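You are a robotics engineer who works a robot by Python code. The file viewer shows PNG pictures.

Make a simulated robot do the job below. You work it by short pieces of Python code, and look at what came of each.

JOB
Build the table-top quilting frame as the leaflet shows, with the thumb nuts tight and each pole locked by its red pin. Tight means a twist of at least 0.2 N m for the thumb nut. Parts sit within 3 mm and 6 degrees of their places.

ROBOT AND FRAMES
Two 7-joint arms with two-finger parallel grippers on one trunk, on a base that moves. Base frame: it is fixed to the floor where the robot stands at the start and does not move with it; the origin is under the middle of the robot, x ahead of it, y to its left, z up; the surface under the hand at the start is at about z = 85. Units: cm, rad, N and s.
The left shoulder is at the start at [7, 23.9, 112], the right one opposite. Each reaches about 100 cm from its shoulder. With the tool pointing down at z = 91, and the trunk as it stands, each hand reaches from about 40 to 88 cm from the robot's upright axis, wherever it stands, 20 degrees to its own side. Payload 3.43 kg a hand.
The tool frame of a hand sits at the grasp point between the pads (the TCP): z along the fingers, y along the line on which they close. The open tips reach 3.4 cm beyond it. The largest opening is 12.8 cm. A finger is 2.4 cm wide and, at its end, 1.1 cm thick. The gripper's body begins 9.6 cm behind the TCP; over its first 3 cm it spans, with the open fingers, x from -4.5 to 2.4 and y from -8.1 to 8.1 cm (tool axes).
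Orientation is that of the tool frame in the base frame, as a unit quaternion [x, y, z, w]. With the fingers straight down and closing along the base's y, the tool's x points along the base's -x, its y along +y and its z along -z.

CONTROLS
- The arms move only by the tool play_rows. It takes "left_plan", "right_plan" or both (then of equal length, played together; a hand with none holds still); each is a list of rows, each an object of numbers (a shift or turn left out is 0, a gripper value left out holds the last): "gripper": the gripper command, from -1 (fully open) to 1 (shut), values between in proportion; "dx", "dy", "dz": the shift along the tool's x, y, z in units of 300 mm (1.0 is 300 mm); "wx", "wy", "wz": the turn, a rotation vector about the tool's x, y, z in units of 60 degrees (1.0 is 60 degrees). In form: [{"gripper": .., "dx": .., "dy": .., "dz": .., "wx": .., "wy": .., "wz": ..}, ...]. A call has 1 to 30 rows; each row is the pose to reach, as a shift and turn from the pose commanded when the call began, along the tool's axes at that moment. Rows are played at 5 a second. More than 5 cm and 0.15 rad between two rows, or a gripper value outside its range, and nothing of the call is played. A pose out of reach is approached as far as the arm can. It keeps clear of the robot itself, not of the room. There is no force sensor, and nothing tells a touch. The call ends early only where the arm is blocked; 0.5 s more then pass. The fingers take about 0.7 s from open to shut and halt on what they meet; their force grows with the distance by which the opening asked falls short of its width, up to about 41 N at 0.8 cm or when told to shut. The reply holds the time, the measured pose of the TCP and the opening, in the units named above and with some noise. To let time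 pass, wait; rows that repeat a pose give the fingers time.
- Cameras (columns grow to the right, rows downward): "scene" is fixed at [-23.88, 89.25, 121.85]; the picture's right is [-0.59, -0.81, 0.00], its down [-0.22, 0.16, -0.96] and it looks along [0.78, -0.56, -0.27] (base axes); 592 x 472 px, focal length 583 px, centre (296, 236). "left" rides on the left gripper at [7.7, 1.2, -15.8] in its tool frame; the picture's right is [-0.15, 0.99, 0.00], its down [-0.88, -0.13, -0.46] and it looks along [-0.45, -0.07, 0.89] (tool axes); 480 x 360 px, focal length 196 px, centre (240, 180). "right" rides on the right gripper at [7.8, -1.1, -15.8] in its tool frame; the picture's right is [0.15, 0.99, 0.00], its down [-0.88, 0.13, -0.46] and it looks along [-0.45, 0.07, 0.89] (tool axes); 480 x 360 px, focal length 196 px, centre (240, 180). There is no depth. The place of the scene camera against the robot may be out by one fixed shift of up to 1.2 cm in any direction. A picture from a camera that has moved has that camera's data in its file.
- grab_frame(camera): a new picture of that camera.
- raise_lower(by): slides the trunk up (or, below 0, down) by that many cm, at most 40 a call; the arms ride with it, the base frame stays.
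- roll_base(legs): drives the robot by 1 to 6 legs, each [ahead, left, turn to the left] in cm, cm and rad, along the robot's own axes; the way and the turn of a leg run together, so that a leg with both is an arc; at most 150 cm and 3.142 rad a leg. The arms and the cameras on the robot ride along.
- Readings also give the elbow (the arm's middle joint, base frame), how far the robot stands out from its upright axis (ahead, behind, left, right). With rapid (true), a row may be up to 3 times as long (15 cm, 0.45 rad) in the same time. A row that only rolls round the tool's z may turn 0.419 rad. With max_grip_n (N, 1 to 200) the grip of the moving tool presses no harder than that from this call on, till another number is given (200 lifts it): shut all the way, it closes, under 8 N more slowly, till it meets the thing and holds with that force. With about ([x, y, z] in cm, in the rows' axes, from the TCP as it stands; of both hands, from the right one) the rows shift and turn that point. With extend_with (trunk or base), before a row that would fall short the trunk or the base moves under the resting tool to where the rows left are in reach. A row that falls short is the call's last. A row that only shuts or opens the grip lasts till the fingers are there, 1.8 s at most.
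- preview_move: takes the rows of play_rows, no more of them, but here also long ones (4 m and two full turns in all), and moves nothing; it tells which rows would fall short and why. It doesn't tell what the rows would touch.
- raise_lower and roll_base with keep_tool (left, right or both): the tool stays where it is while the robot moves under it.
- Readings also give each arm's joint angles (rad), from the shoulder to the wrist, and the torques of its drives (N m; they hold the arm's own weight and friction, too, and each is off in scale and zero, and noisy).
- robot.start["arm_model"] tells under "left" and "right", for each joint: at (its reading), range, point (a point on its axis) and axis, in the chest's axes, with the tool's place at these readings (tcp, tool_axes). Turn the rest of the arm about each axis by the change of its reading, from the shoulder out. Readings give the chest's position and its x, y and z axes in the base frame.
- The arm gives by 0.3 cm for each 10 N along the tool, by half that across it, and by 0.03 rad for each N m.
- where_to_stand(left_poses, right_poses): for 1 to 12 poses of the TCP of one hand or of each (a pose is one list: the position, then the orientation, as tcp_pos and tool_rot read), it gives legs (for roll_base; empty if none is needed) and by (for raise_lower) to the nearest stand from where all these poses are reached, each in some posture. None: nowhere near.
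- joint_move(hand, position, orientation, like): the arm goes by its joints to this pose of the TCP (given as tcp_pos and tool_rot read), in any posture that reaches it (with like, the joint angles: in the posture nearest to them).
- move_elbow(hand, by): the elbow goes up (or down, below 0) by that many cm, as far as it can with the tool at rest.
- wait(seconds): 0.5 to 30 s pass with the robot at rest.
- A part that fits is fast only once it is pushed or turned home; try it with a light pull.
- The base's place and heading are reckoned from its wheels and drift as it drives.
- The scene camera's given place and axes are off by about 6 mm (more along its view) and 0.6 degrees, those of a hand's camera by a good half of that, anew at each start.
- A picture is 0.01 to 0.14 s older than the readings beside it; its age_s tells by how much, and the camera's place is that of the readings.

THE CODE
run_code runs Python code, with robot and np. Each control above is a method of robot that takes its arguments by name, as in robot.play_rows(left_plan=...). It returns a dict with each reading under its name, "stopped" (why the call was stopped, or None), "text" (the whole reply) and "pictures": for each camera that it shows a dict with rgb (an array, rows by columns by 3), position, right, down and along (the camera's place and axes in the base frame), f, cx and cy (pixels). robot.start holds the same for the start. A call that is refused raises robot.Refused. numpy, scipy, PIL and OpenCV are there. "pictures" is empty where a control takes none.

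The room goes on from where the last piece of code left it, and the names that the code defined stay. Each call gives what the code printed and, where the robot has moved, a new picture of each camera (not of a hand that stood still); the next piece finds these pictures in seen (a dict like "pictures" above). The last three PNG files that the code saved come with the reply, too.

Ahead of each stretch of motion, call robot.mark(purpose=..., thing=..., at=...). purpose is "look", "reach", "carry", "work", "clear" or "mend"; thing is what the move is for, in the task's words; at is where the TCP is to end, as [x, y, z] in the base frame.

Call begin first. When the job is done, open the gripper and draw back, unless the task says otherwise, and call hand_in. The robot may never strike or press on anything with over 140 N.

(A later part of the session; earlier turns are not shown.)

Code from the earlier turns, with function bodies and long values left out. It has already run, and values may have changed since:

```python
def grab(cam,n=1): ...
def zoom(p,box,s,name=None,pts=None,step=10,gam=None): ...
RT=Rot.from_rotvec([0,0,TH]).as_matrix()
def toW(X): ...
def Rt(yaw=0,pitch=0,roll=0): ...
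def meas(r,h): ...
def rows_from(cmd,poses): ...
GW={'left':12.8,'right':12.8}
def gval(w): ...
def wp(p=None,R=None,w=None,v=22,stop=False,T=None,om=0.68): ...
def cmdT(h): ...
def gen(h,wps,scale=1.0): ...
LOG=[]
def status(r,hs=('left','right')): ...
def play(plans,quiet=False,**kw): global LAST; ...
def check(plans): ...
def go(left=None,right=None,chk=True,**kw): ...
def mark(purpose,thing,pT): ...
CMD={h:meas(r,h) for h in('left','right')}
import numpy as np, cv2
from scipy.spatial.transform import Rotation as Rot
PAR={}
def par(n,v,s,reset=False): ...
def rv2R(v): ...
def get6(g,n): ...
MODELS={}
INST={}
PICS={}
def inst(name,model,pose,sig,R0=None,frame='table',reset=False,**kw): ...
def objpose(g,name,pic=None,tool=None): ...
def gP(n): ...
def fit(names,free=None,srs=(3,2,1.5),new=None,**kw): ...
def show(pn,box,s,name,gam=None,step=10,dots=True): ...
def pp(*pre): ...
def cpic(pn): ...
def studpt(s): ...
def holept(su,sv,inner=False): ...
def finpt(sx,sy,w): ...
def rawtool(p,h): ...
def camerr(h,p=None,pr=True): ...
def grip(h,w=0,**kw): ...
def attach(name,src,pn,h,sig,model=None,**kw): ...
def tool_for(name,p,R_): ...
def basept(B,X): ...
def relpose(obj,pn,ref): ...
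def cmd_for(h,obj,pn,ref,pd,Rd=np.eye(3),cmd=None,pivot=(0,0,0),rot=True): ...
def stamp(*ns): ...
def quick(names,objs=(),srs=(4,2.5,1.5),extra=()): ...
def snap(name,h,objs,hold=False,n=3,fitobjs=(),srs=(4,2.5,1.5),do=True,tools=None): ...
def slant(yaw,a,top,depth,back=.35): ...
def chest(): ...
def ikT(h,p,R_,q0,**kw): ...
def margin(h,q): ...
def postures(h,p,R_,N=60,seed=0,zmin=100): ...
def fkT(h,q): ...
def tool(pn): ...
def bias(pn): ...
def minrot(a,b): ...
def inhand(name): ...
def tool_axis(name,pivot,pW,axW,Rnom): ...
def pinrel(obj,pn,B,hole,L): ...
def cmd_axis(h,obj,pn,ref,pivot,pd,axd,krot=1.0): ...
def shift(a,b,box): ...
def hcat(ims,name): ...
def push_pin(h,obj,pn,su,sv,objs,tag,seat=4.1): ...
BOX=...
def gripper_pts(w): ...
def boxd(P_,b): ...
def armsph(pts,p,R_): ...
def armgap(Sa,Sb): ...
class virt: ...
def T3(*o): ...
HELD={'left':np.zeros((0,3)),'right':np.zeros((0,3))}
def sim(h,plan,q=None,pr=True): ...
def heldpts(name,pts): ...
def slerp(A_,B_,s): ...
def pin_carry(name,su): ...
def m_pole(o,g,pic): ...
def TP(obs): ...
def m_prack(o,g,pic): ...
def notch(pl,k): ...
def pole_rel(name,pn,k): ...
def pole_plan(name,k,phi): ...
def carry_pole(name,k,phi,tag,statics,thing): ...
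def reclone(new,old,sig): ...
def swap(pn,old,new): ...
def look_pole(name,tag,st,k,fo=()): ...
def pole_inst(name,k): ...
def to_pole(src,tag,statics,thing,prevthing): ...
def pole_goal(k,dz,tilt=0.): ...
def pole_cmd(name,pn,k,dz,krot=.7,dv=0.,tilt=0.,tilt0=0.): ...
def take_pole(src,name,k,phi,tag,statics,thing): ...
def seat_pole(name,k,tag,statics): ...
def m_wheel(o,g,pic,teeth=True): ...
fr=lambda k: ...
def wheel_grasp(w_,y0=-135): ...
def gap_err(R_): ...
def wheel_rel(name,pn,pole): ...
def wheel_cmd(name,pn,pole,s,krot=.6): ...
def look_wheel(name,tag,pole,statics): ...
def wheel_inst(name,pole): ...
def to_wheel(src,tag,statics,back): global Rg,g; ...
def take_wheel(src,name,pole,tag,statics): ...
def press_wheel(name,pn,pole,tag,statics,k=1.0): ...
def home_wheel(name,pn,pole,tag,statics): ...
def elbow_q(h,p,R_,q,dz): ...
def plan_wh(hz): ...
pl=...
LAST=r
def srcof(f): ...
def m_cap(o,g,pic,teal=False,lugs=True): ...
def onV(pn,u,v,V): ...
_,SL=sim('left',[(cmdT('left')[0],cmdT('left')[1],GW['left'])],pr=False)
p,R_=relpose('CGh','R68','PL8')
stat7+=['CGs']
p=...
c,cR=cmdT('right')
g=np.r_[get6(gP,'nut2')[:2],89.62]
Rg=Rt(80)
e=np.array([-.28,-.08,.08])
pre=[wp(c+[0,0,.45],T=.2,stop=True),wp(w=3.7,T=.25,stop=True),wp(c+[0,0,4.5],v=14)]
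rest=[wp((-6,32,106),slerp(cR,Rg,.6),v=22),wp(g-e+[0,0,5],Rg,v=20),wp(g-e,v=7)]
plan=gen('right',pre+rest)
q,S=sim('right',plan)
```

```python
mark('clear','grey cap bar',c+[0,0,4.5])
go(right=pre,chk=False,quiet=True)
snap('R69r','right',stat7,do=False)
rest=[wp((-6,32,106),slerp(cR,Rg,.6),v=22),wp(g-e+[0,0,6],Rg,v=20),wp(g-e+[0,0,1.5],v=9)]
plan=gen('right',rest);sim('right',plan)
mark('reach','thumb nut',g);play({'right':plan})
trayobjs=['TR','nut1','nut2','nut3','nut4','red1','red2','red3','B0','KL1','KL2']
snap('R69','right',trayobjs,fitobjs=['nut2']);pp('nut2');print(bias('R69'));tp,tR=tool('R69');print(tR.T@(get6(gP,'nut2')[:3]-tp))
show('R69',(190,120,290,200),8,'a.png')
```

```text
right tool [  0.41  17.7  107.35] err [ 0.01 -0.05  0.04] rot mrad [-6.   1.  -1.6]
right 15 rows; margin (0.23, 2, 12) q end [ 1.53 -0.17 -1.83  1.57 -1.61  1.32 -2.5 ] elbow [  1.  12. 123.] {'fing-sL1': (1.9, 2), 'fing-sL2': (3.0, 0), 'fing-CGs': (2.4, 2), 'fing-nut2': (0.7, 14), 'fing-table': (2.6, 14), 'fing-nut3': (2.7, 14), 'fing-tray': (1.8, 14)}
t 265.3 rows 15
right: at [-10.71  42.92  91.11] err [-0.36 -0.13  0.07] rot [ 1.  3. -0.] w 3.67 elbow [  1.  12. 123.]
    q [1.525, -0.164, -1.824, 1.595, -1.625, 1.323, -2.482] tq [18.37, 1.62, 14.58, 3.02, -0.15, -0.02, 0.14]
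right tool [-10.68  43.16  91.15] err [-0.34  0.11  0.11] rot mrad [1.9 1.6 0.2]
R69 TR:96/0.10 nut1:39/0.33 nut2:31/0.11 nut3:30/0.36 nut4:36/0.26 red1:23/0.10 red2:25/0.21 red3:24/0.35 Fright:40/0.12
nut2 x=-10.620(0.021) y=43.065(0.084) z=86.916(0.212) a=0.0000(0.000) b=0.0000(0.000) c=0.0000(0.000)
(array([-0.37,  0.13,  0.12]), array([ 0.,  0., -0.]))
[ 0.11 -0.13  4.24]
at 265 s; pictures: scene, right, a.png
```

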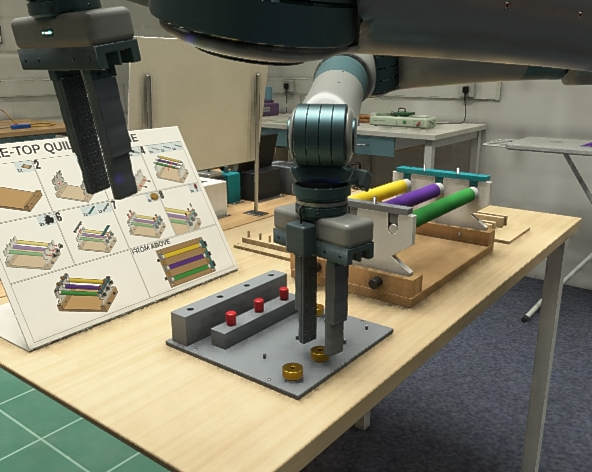

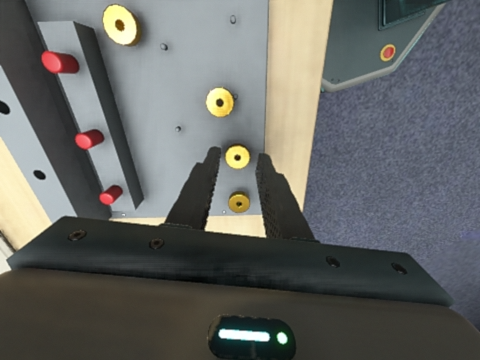

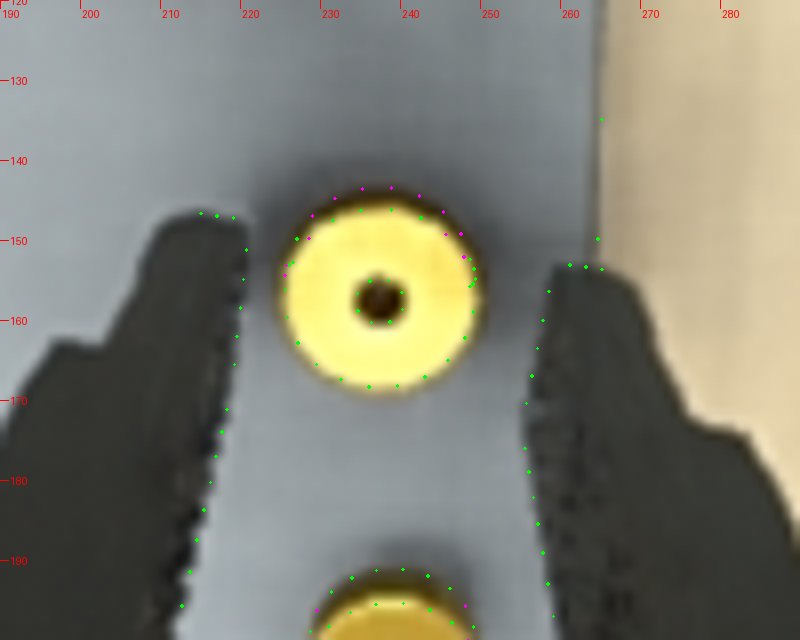

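```python
def nut_off(src,pn):
    v=get6(gP,src);inst(src+'t','nut',[v[0],v[1],87.28,0,0,0],[.2,.2,.01,.001,.001,.001],reset=True)
    o=PICS[pn]['objs'];i=o.index(src);o[i]=src+'t';quick([pn],[src+'t'],srs=(2.5,1.5));d=get6(gP,src+'t')[:3]-tool(pn)[0];o[i]=src
    print('nut-tool',d,'in tool',tool(pn)[1].T@d);return d
PAR['nut2.x'],PAR['nut2.y'],PAR['nut2.z']=-10.627,42.971,87.253
d=nut_off('nut2','R69')
c,cR=cmdT('right')
go(right=[wp(c+[d[0],d[1],d[2]+2.33],v=4)],chk=False)
snap('R70','right',trayobjs,do=False);d=nut_off('nut2','R70');print(bias('R70'))
```

```text
R69 TR:96/0.10 nut1:39/0.34 nut2t:32/0.20 nut3:30/0.36 nut4:36/0.26 red1:23/0.10 red2:25/0.21 red3:24/0.35 Fright:40/0.12
nut-tool [ 0.09 -0.25 -3.88] in tool [ 0.24 -0.15  3.88]
t 266.5 rows 4
right: at [-10.38  42.74  89.48] err [-0.12 -0.06 -0.01] rot [ 1.  3. -2.] w 3.67 elbow [  1.  12. 122.]
    q [1.504, -0.159, -1.845, 1.59, -1.648, 1.306, -2.484] tq [17.46, 2.49, 13.28, 2.66, -0.13, 0.16, 0.21]
right tool [-10.34  42.89  89.55] err [-0.08  0.09  0.06] rot mrad [ 1.9  2.7 -2.4]
R70 TR:70/0.09 nut1:43/0.29 nut2t:34/0.16 nut3:32/0.44 nut4:34/0.27 red1:23/0.19 red2:24/0.25 red3:22/0.36 Fright:37/0.17
nut-tool [-0.13  0.09 -2.27] in tool [-0.06  0.13  2.27]
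(array([-0.24,  0.05,  0.06]), array([ 0.,  0., -0.]))
at 266 s; pictures: scene, right
```

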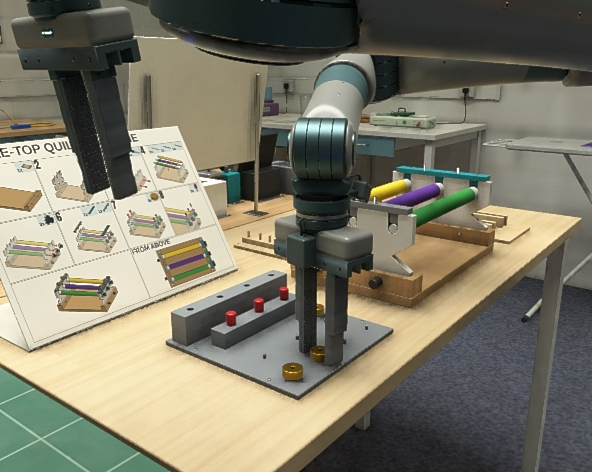

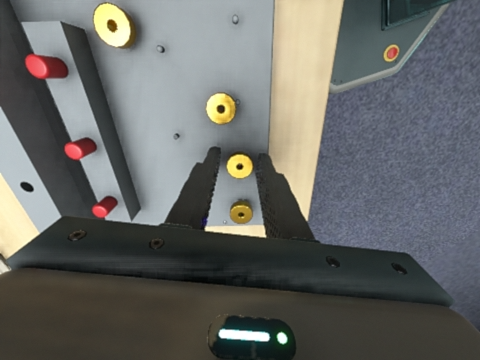

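```python
grip('right',0,max_grip_n=22)
pic=snap('R71','right',[o for o in trayobjs if o!='nut2'],True)
attach('N2','nut2t','R71','right',[.1,.15,.03,.003,.003,.001]);pic['objs'].append('N2');quick(['R71'],['N2'],srs=(2.5,1.5));pp('N2')
trayobjs.remove('nut2');stat7.remove('nut2');BOX.pop('nut2')
def newplates(tag,sides='LR'):
    global stat7
    for s in sides:
        old=[o for o in stat7 if o.startswith('P'+s)][0];cap=[o for o in stat7 if o.startswith('CG' if s=='L' else 'CT')][0]
        reclone('P'+s+tag,old,[.04,.25,.015,.02,.001,.001]);stat7[stat7.index(old)]='P'+s+tag
        cn=('CG' if s=='L' else 'CT')+'s'+tag;v=get6(gP,cap)
        inst(cn,'cap',v,[.03,.03,.015,.003,.002,.002],frame='P'+s+tag,reset=True,**INST[cap]['kw']);stat7[stat7.index(cap)]=cn
        for o in [o for o in stat7 if o.startswith('N'+s)]:
            nn=o[:3]+'_'+tag;inst(nn,'nut',get6(gP,o),[.03,.03,.05,.003,.003,.001],frame='P'+s+tag,reset=True);stat7[stat7.index(o)]=nn
    return [o for o in stat7 if o.endswith(tag)]
def cur(pre): return [o for o in stat7 if o.startswith(pre)][0]
old=list(stat7);new=newplates('69','L');PICS['R69r']['objs']=[o for o in stat7 if o!='nut2']+['nut2','Fright']
quick(['R69r'],new);pp(*new);show('R69r',(190,10,310,240),4,'a.png')
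```

```text
t 267.5 rows 1
right: at [-10.42  42.74  89.47] err [-0.16 -0.06 -0.02] rot [-1.  6. -0.] w 2.45 elbow [  1.  12. 122.]
    q [1.503, -0.161, -1.845, 1.588, -1.644, 1.307, -2.487] tq [18.49, 1.09, 13.97, 2.72, -0.2, 0.41, 0.11]
right tool [-10.36  42.78  89.43] err [-0.11 -0.02 -0.06] rot mrad [-1.5  3.6 -1.6]
R71 TR:68/0.09 nut1:39/0.29 nut3:32/0.42 nut4:35/0.29 red1:23/0.13 red2:24/0.24 red3:21/0.39
R71 TR:68/0.09 nut1:39/0.30 nut3:32/0.42 nut4:35/0.29 red1:23/0.13 red2:24/0.24 red3:21/0.39 N2:32/0.23
N2 x=-0.023(0.023) y=-0.015(0.021) z=2.247(0.030) a=0.0000(0.003) b=0.0001(0.003) c=0.0000(0.001)
R69r B0:79/0.54 PL69:4/0.61 PR8:5/0.49 TR:164/0.16 nut1:42/0.28 nut3:34/0.33 nut4:28/0.30 red1:23/0.28 red2:23/0.25 red3:22/0.18 KL1:13/0.18 KL2:8/0.30 PK:32/0.26 QG:43/0.11 QP:48/0.14 QY:47/0.15 CGs69:43/0.17 nut2:33/0.27 Fright:35/0.20
PL69 x=-0.053(0.022) y=17.229(0.037) z=14.928(0.015) a=0.0073(0.019) b=-0.0001(0.001) c=0.0000(0.001)
CGs69 x=-0.028(0.022) y=-0.019(0.027) z=1.011(0.015) a=-0.0000(0.003) b=0.0001(0.002) c=0.0008(0.001)
at 267 s; pictures: scene, right, a.png
```

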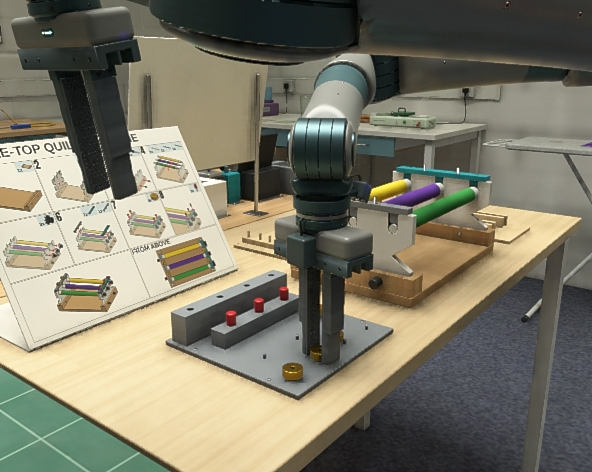

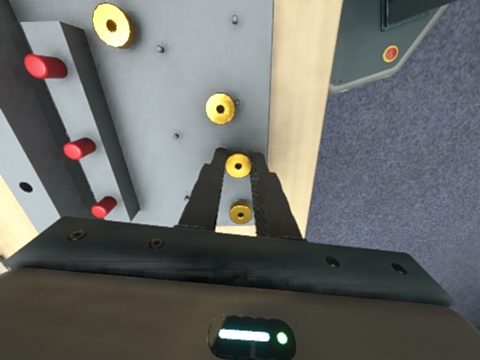

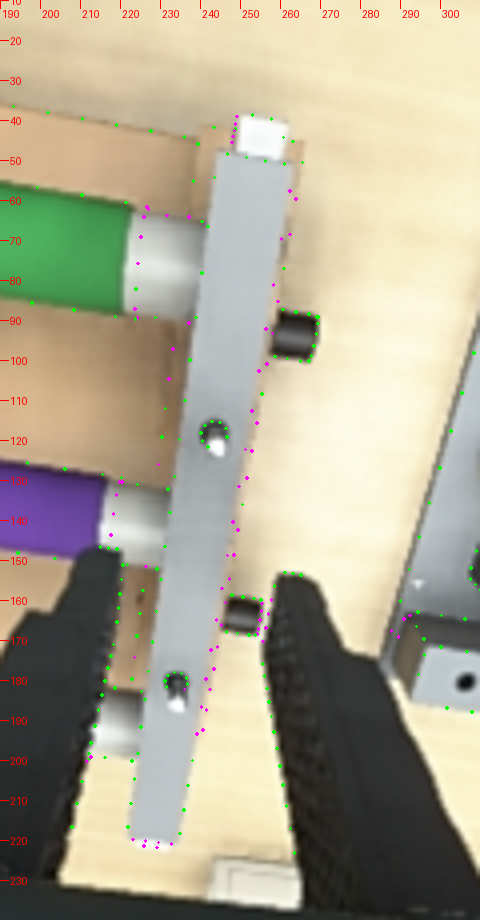

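```python
NH=1.4
def stud(side,s,z=2.3): p,R_=objpose(gP,cur('P'+side));return p+R_@[s*3.75,0,z]
def yaw_for_q7(p,q7,y0):
    c,cR=cmdT('right');q=np.array(LAST['right_joint angles'])
    for t in np.linspace(0,1,12)[1:]: q,n,_=ikT('right',c+(p-c)*t+[0,0,8*np.sin(np.pi*t)],slerp(cR,Rt(y0),t),q)
    return y0+np.degrees(q[6]-q7)
def nut_rel(name,pn,side,s):
    p,R_=relpose(name,pn,cur('P'+side));d=p-R_[:,2]*NH-[s*3.75,0,2.3];print('nut bottom - stud tip',d,'axis',np.round(R_[:,2]*1000),'top over plate',round(p[2],3));return d
HELD['right']=heldpts('N2',[[1.3*np.cos(a),1.3*np.sin(a),-NH] for a in np.arange(8)*np.pi/4])
tip=stud('L',-1);print(tip)
yw=yaw_for_q7(tip+[0,0,4.2],-2.8,80);print(yw);tR=Rt(yw);e=np.array([-.12,.05,.08])
tp=tip+[0,0,.5+NH]-tR@inhand('N2')[0]-e;c,cR=cmdT('right')
plan=gen('right',[wp(c+[0,0,4],v=12),wp((-7,32,106),slerp(cR,tR,.5),v=22),wp(tp+[-.2,1.5,2.5],tR,v=20),wp(tp,v=6)]);q,S=sim('right',plan);check({'right':plan})
mark('carry','thumb nut',tp-[0,0,.8]);play({'right':plan})
def look_nut(name,tag,side,s,hold=True,fitn=False):
    new=newplates(tag,side)
    snap('R'+tag,'right',stat7+([name] if hold else []),hold,do=False);snap('S'+tag,'scene',stat7+([name] if hold else [])+['Fright'],do=False,tools={'right':'R'+tag})
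    quick(['R'+tag,'S'+tag],new+([name] if fitn else []));print('plate y',round(PAR[cur('P'+side)+'.y'],2),'bias',bias('R'+tag)[0])
    if hold: return nut_rel(name,'R'+tag,side,s)
d=look_nut('N2','72','L',-1,fitn=True);pp('N2')
show('R72',(140,110,340,210),5,'a.png');show('S72',(345,170,405,215),16,'b.png')
```

```text
[ -3.46  17.67 102.4 ]
92.68016702537764
right 14 rows; margin (0.2, 7, 10) q end [ 1.75  0.49 -1.66  2.18 -1.44  1.47 -2.8 ] elbow [  6. -15. 133.] {'fing-table': (1.6, 0), 'held-table': (1.4, 0), 'fing-nut3': (2.7, 0), 'held-nut3': (2.9, 0), 'fing-tray': (0.7, 0), 'held-tray': (0.5, 0), 'held-sL1': (0.9, 13), 'fing-sL1': (1.0, 13), 'fing-CGs': (1.9, 13), 'held-CGs': (1.7, 13), 'held-PL': (2.7, 13), 'fing-PL': (3.0, 13)}
t 270.6 rows 14
right: at [ -3.56  17.44 106.6 ] err [-0.2  -0.16  0.14] rot [ 1. -2. -4.] w 2.45 elbow [  6. -15. 133.]
    q [1.758, 0.49, -1.653, 2.196, -1.44, 1.482, -2.78] tq [16.94, 1.68, 12.6, 1.53, -0.28, -0.03, 0.17]
right tool [ -3.73  17.52 106.56] err [-0.38 -0.08  0.09] rot mrad [-0.2 -1.9 -2. ]
R72 B0:25/0.32 PL72:26/0.22 TR:28/0.28 nut3:28/0.24 nut4:8/0.25 PK:71/0.37 QG:28/0.17 QP:27/0.20 QY:24/0.22 CGs72:55/0.16 N2:35/0.39
S72 B0:118/0.16 PL72:57/0.23 PR8:33/0.24 TR:157/0.09 nut1:39/0.26 nut3:40/0.35 nut4:36/0.20 red1:25/0.24 red2:25/0.24 red3:23/0.25 KL1:25/0.18 KL2:25/0.12 PK:47/0.11 QG:62/0.18 QP:39/0.31 QY:27/0.32 CTs8:62/0.16 CGs72:75/0.18 N2:10/0.65
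plate y 17.24 bias [-0.25 -0.05  0.12]
nut bottom - stud tip [-0.13 -0.06  0.53] axis [  -4.    3. 1000.] top over plate 4.226
N2 x=-0.048(0.022) y=-0.001(0.019) z=2.255(0.027) a=-0.0000(0.003) b=0.0003(0.003) c=0.0000(0.001)
at 271 s; pictures: scene, right, a.png, b.png
```

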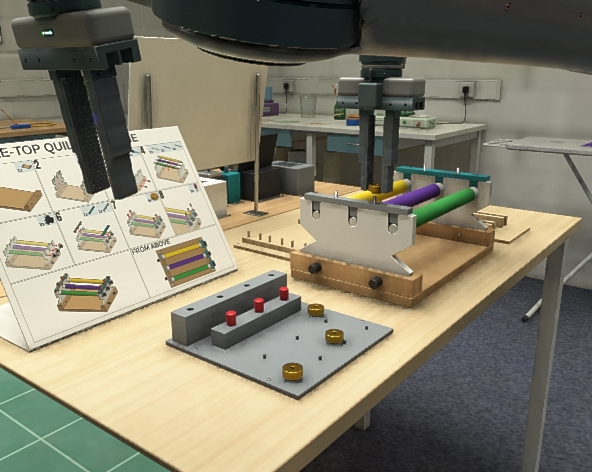

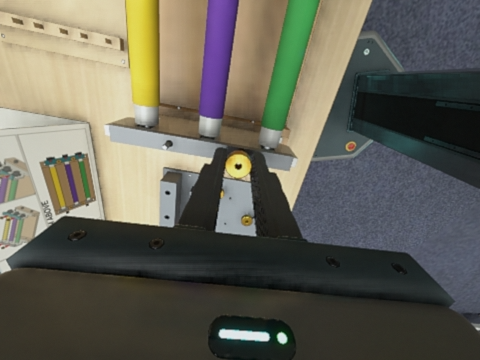

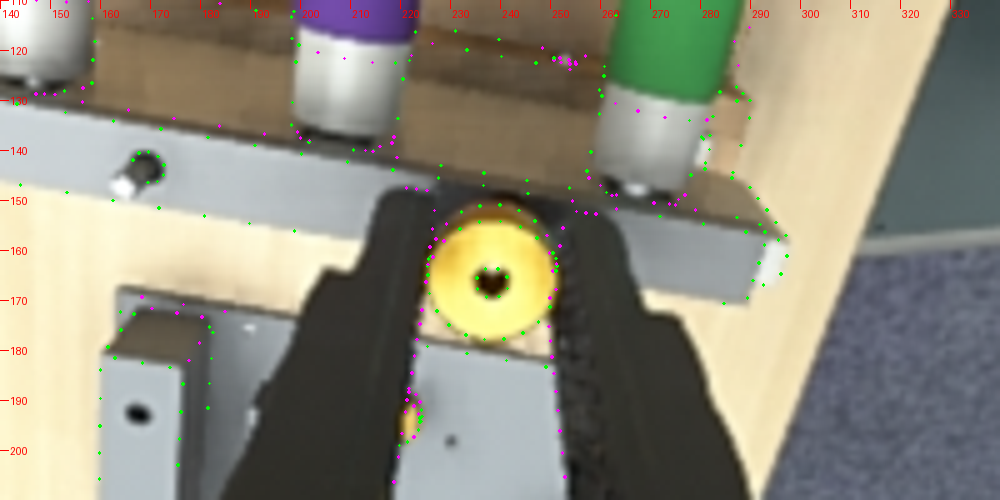

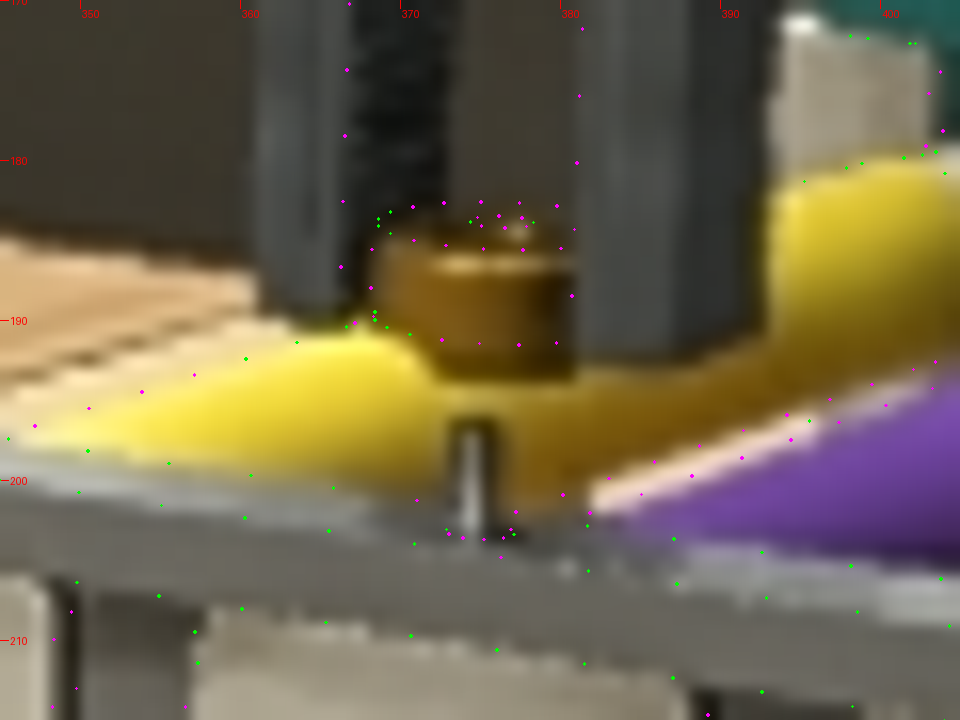

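```python
P_=grab('scene',8);zoom(P_,(358,175,398,208),28,'a.png',gam=.6)
zoom(P_,(278,358,308,386),30,'b.png',gam=.6)
```

```text
at 271 s; pictures: a.png, b.png
```

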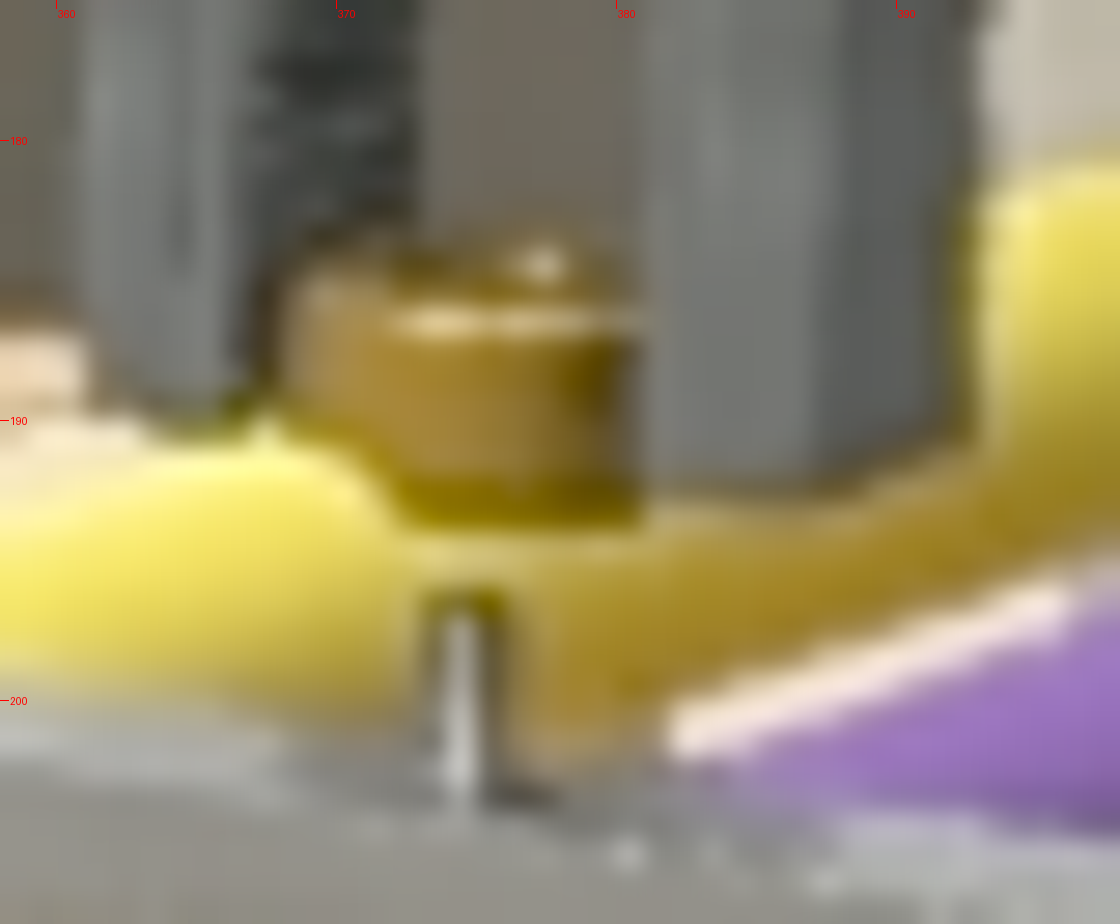

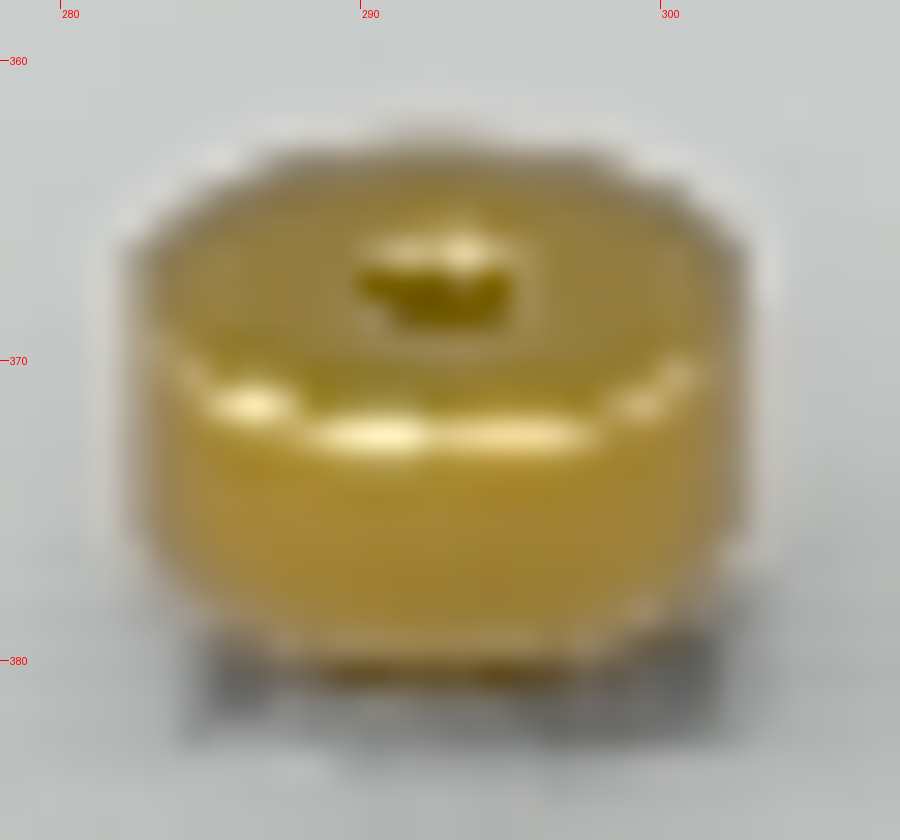

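```python
for k,v,s in[('br',.78,.1),('H',1.4,.05)]: par('nut.'+k,v,s,True)
m_nut0=MODELS['nut']
def m_nut2(o,g,pic):
    m_nut0(o,g,pic);o.cyl([0,0,0],2,g('nut.br'),-g('nut.H'),-g('nut.h'),1,(.5,0),'boss',w=.5,nr=12)
MODELS['nut']=m_nut2
c,cR=cmdT('right')
go(right=[wp(c+[.13,.08,-.25],T=.25),wp(c+[.13,.08,-.95],v=1.8)],chk=False)
d=look_nut('N2','73','L',-1)
show('R73',(190,130,290,200),8,'a.png',dots=False);show('S73',(355,175,395,210),24,'b.png',gam=.6,dots=False)
```

```text
t 271.9 rows 5
right: at [ -3.54  17.57 105.55] err [-0.31 -0.11  0.04] rot [-2. -1. -4.] w 2.45 elbow [  6. -15. 133.]
    q [1.749, 0.487, -1.67, 2.194, -1.457, 1.468, -2.78] tq [18.61, 2.15, 13.47, 1.53, -0.07, 0.06, 0.25]
right tool [ -3.53  17.63 105.44] err [-0.3  -0.04 -0.08] rot mrad [ 0.1 -3.6 -4.4]
R73 B0:31/0.32 PL73:25/0.32 TR:31/0.37 nut3:28/0.36 nut4:11/0.29 PK:67/0.41 QG:22/0.31 QP:27/0.27 QY:21/0.29 CGs73:55/0.14 N2:33/0.32
S73 B0:118/0.15 PL73:60/0.23 PR8:32/0.21 TR:157/0.08 nut1:36/0.25 nut3:35/0.40 nut4:33/0.16 red1:25/0.24 red2:25/0.24 red3:23/0.27 KL1:25/0.18 KL2:25/0.12 PK:46/0.11 QG:63/0.16 QP:42/0.29 QY:24/0.25 CTs8:60/0.17 CGs73:75/0.17 N2:8/0.28
plate y 17.31 bias [-0.22 -0.03  0.07]
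nut bottom - stud tip [ 0.02 -0.05 -0.47] axis [  -5.   -4. 1000.] top over plate 3.227
at 272 s; pictures: scene, right, a.png, b.png
```

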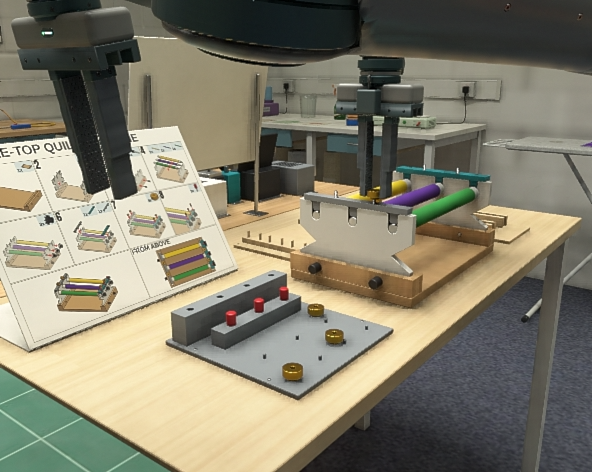

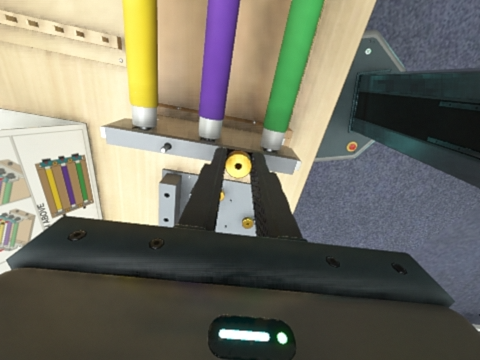

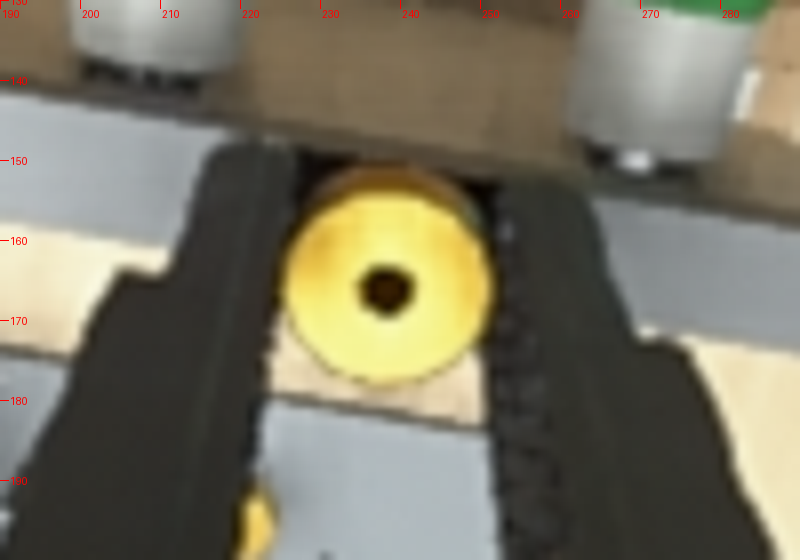

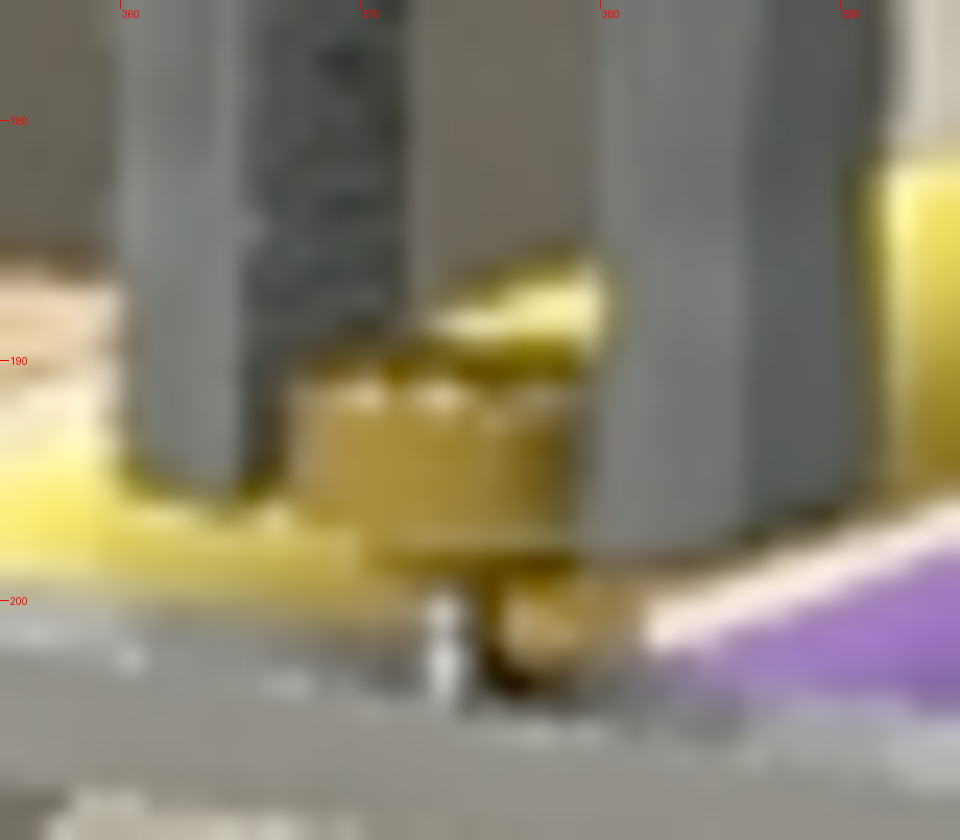

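```python
c,cR=cmdT('right')
go(right=[wp(c+[0,.03,-.35],T=.3)],chk=False)
d=look_nut('N2','74','L',-1)
```

```text
t 272.7 rows 3
right: at [ -3.31  17.61 105.38] err [-0.08 -0.09  0.22] rot [-2. -1. -4.] w 2.44 elbow [  6. -15. 132.]
    q [1.745, 0.487, -1.676, 2.19, -1.464, 1.464, -2.782] tq [17.19, 1.33, 13.21, 1.28, -0.08, 0.18, 0.26]
right tool [ -3.46  17.74 105.19] err [-0.23  0.04  0.03] rot mrad [ 0.6 -1.5 -2.7]
R74 B0:34/0.21 PL74:25/0.17 TR:31/0.30 nut3:30/0.20 nut4:11/0.57 PK:65/0.40 QG:25/0.21 QP:28/0.16 QY:20/0.23 CGs74:56/0.17 N2:33/0.44
S74 B0:117/0.16 PL74:59/0.20 PR8:33/0.22 TR:157/0.09 nut1:37/0.25 nut3:35/0.40 nut4:33/0.15 red1:25/0.24 red2:25/0.22 red3:23/0.25 KL1:25/0.16 KL2:25/0.14 PK:46/0.11 QG:63/0.18 QP:41/0.28 QY:27/0.22 CTs8:60/0.17 CGs74:74/0.16 N2:9/0.32
plate y 17.31 bias [-0.16 -0.02  0.1 ]
nut bottom - stud tip [ 0.06 -0.01 -0.79] axis [  -3.   -2. 1000.] top over plate 2.907
at 273 s; pictures: scene, right
```

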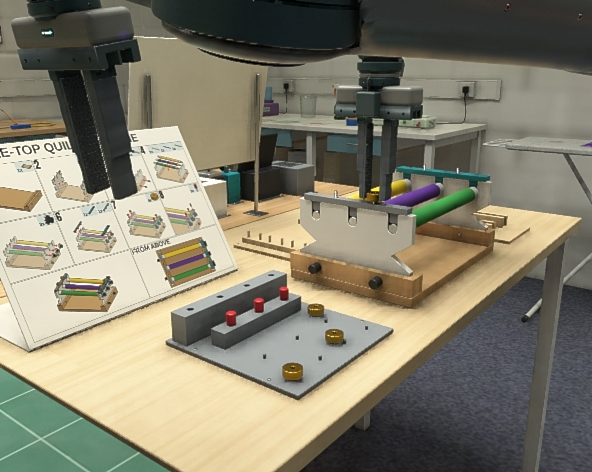

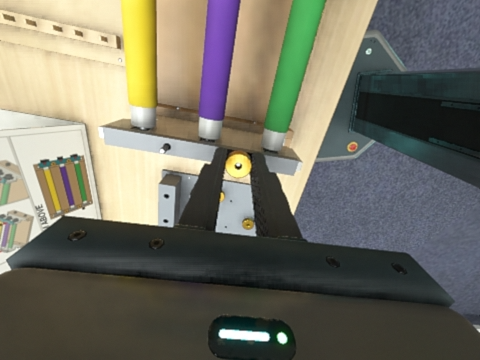

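```python
c,cR=cmdT('right')
go(right=[wp(c+[-.03,0,-.33],T=.3)],chk=False)
d=look_nut('N2','75','L',-1);show('S75',(355,175,395,210),24,'b.png',gam=.6,dots=False)
```

```text
t 273.7 rows 3
right: at [ -3.33  17.59 105.21] err [-0.08 -0.12  0.38] rot [-1. -6. -4.] w 2.44 elbow [  6. -15. 132.]
    q [1.744, 0.485, -1.676, 2.19, -1.47, 1.464, -2.78] tq [15.08, 0.73, 9.9, 1.7, -0.11, -0.13, 0.25]
right tool [ -3.54  17.83 105.19] err [-0.29  0.13  0.36] rot mrad [ 1.3 -4.4 -4.5]
R75 B0:47/0.27 PL75:26/0.38 TR:32/0.35 nut3:33/0.28 nut4:11/0.26 PK:65/0.44 QG:21/0.13 QP:27/0.25 QY:22/0.24 CGs75:56/0.16 N2:34/0.40
S75 B0:118/0.17 PL75:59/0.25 PR8:34/0.16 TR:156/0.09 nut1:38/0.26 nut3:35/0.38 nut4:32/0.16 red1:25/0.24 red2:25/0.22 red3:23/0.27 KL1:25/0.17 KL2:25/0.15 PK:46/0.11 QG:62/0.17 QP:40/0.22 QY:27/0.23 CTs8:63/0.18 CGs75:72/0.18 N2:8/0.36
plate y 17.39 bias [-0.15  0.07  0.42]
nut bottom - stud tip [ 0.06 -0.   -0.8 ] axis [  -7.  -11. 1000.] top over plate 2.896
at 274 s; pictures: scene, b.png
```

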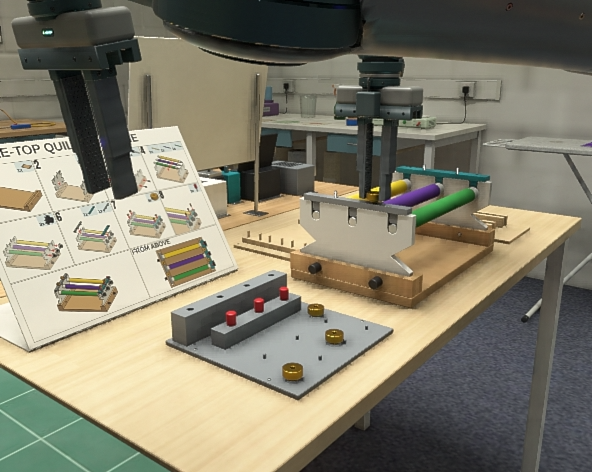

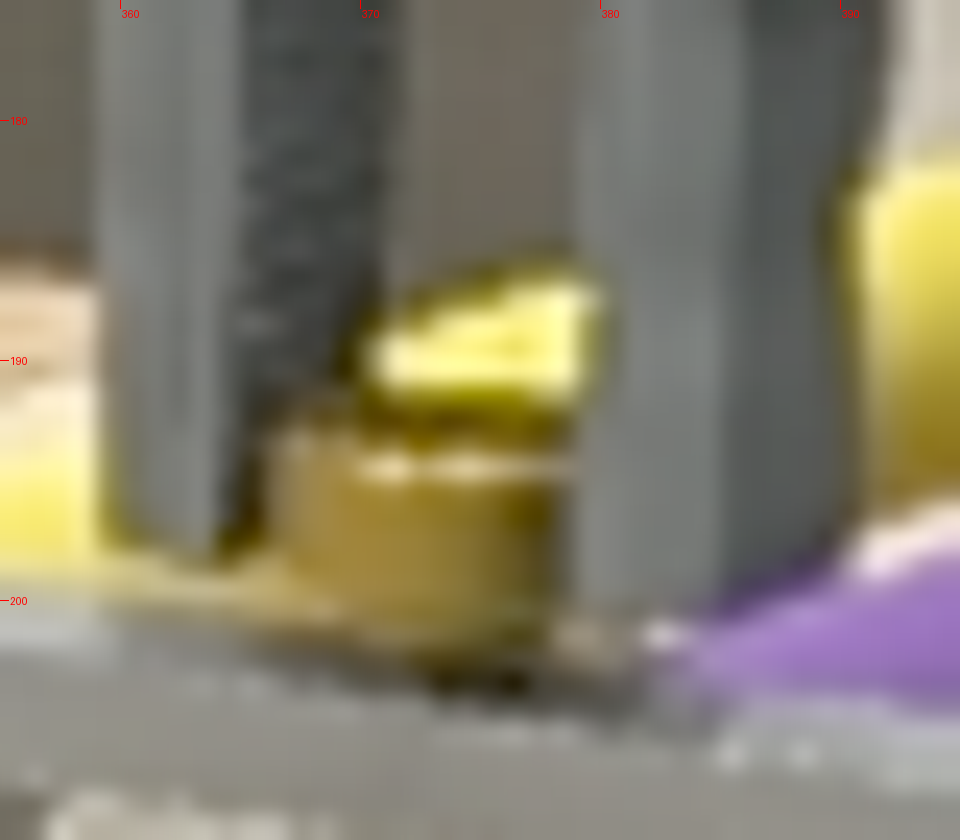

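```python
def roll_plan(h,ang,dp=(0,0,0),w=None,step=.41,R1=None):
    c,cR=cmdT(h);n=int(np.ceil(abs(ang)/step+.9));wts=np.ones(n);wts[0]=wts[-1]=.55
    if n<=2: wts[:]=1
    s=np.cumsum(wts)/wts.sum();w=GW[h] if w is None else w
    return [(c+np.array(dp,float)*t,cR@rv2R([0,0,ang*t]),w) for t in s]
def q7(h='right'): return LAST[h+'_joint angles'][6]
def tq7(n=6,h='right'):
    return LAST[h+'_joint torques'][6]
c,cR=cmdT('right');mark('work','thumb nut',c)
ang=2.95-q7();pl=roll_plan('right',ang,(0,-.04,-.03));check({'right':pl});play({'right':pl})
d=look_nut('N2','76','L',-1);show('S76',(355,175,395,210),24,'b.png',gam=.6,dots=False)
```

```text
Traceback (most recent call last):
  File "code127", line 10, in <module>
    ang=2.95-q7();pl=roll_plan('right',ang,(0,-.04,-.03));check({'right':pl});play({'right':pl})
                                                          ~~~~~^^^^^^^^^^^^^^
  File "code18", line 59, in check
    if 'every row is in reach' not in t or 'short' in t: raise RuntimeError(t)
                                                         ^^^^^^^^^^^^^^^^^^^^^
RuntimeError: right hand would fall short: row 9, 10, 11, 12, 13, 14, 15 (row 9: joint 7 at its end (1 is at the shoulder); short by 0.0 cm and 2.583 rad; another posture of the arm reaches the last pose; with extend_with the robot looks for a place from which the rows are in reach)
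at 274 s; pictures: scene
```

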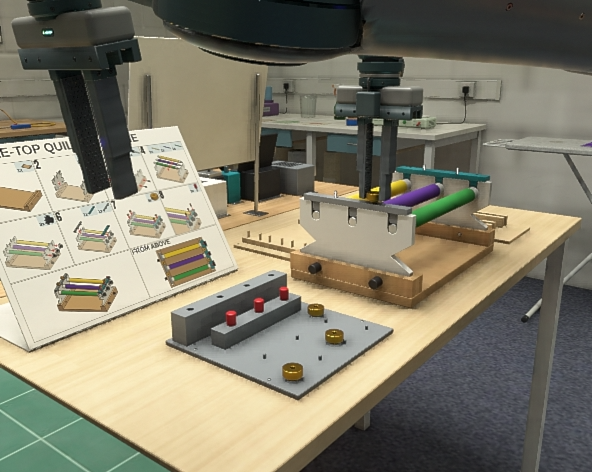

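```python
def roll(h,ang,dp=(0,0,0),w=None,step=.41,pre=(),quiet=False,**kw):
    """roll about the tool's z; pre: leading rows (lists of openings) that only work the grip"""
    global LAST
    c,cR=cmdT(h);n=int(np.ceil(abs(ang)/step+.9));wts=np.ones(n)
    if n>2: wts[0]=wts[-1]=.55
    s=np.cumsum(wts)/wts.sum();w=GW[h] if w is None else w;d=cR.T@np.array(dp,float)/30
    rows=[dict(gripper=float(gval(x))) for x in pre]+[dict(dx=float(d[0]*t),dy=float(d[1]*t),dz=float(d[2]*t),wz=float(ang*t/np.radians(60)),gripper=float(gval(w))) for t in s]
    t=robot.preview_move(**{h+'_plan':rows})['text']
    if 'every row is in reach' not in t or 'short' in t: raise RuntimeError(t)
    r=robot.play_rows(**{h+'_plan':rows},**kw);LAST=r;GW[h]=w
    CMD[h]=(toW(c+np.array(dp,float)),RT@cR@rv2R([0,0,ang]))
    LOG.append((r['time_s'],{k:cmdT(k) for k in CMD},{k:x for k,x in r.items() if k not in('pictures','text')}))
    if r['stopped']:
        print('STOPPED',r['stopped']);print(r['text']);status(r,[h]);CMD[h]=meas(r,h);raise RuntimeError('stopped')
    if not quiet: print('t',r['time_s']);status(r,[h])
    return r
roll('right',2.95-q7(),(0,-.04,-.03))
d=look_nut('N2','76','L',-1);show('S76',(355,175,395,210),24,'b.png',gam=.6,dots=False)
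```

```text
t 277.2
right: at [ -3.28  17.58 104.92] err [-0.03 -0.08  0.12] rot [ 0. -3.  2.] w 2.33 elbow [  4. -13. 141.]
    q [1.988, 0.431, -1.969, 2.19, -1.375, 1.187, 2.896] tq [16.38, 1.31, 11.12, 0.55, -0.07, -0.14, 0.1]
right tool [ -3.35  17.69 105.01] err [-0.1   0.03  0.21] rot mrad [-0.8 -2.3  3.6]
R76 B0:33/0.38 PL76:11/0.28 TR:116/0.14 nut4:28/0.27 red1:19/0.25 red2:24/0.26 red3:24/0.24 QG:36/0.10 QP:31/0.21 QY:20/0.30 CGs76:43/0.13 N2:28/0.39
S76 B0:116/0.19 PL76:58/0.19 PR8:34/0.18 TR:159/0.08 nut1:37/0.25 nut3:35/0.37 nut4:32/0.16 red1:25/0.24 red2:25/0.23 red3:23/0.26 KL1:24/0.16 KL2:25/0.09 PK:47/0.11 QG:62/0.17 QP:40/0.26 QY:30/0.25 CTs8:62/0.18 CGs76:71/0.18 N2:12/0.41
plate y 17.33 bias [-0.12  0.02  0.21]
nut bottom - stud tip [ 0.07 -0.03 -1.04] axis [  -2.   -5. 1000.] top over plate 2.655
at 277 s; pictures: scene, right, b.png
```

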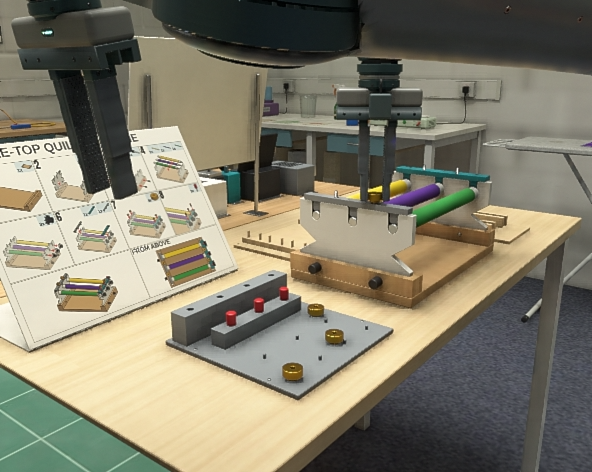

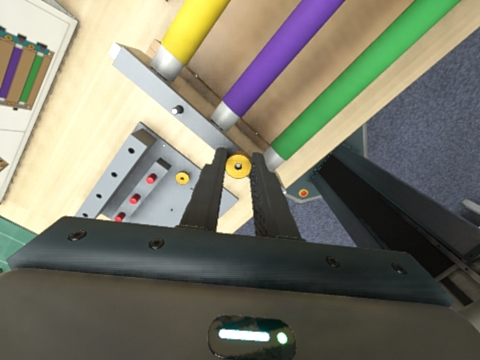

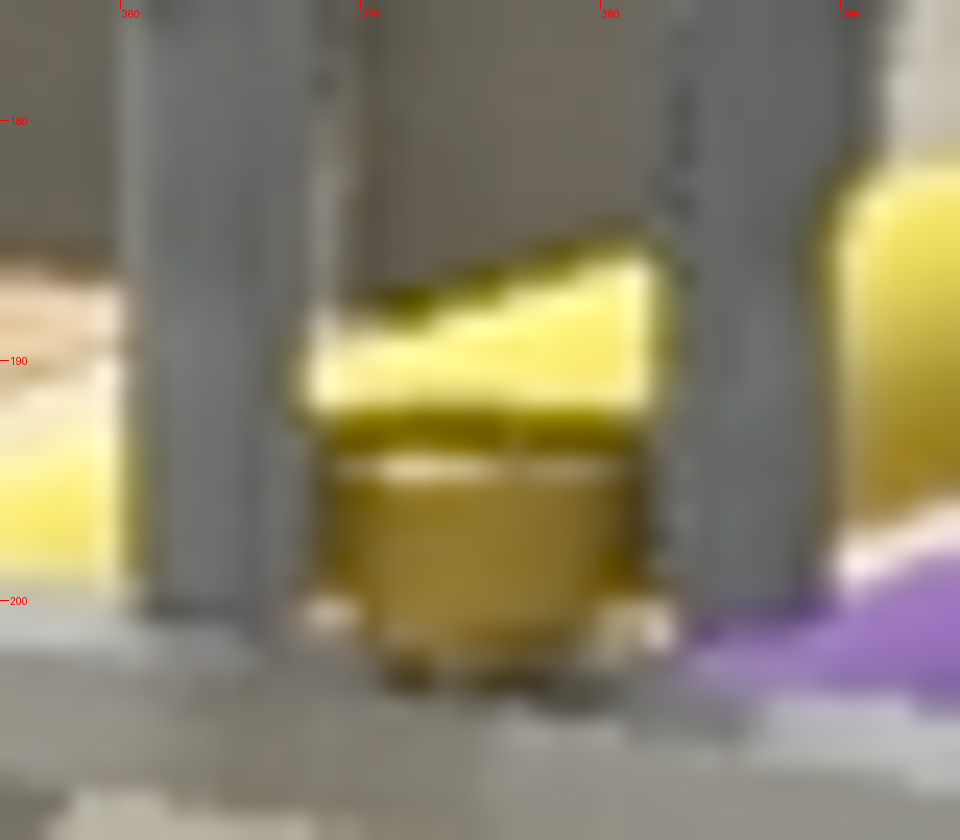

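```python
hcat([zoom(cpic(n),(215,140,262,190),10) for n in('R73','R75','R76')],'a.png')
def nutfit(tag,side,s,z0=2.7):
    nm='Nq'+tag;inst(nm,'nut',[s*3.75,0,z0,0,0,0],[.03,.03,.3,.002,.002,.001],frame='P'+side+tag,reset=True)
    sv={n:list(PICS[n]['objs']) for n in('R'+tag,'S'+tag)}
    for n in sv: PICS[n]['objs']=[o for o in sv[n] if INST[o]['model']!='nut' or INST[o]['frame']!='right']+[nm]
    fit(['R'+tag,'S'+tag],free=lambda k:k.startswith(nm+'.'),srs=(3,2,1.5));pp(nm)
    for n in sv: PICS[n]['objs']=sv[n]
    return get6(gP,nm)
for t in('74','75','76'): nutfit(t,'L',-1,2.8)
hcat([zoom(cpic(n),(360,180,392,210),14,gam=.6) for n in('S74','S75','S76')],'b.png')
```

```text
Nq74 x=-3.728(0.017) y=0.024(0.023) z=2.672(0.055) a=-0.0000(0.002) b=-0.0000(0.002) c=0.0000(0.001)
Nq75 x=-3.728(0.017) y=0.016(0.023) z=2.682(0.056) a=-0.0000(0.002) b=-0.0000(0.002) c=0.0000(0.001)
Nq76 x=-3.729(0.020) y=0.006(0.021) z=2.725(0.051) a=0.0001(0.002) b=0.0001(0.002) c=-0.0000(0.001)
at 277 s; pictures: a.png, b.png
```

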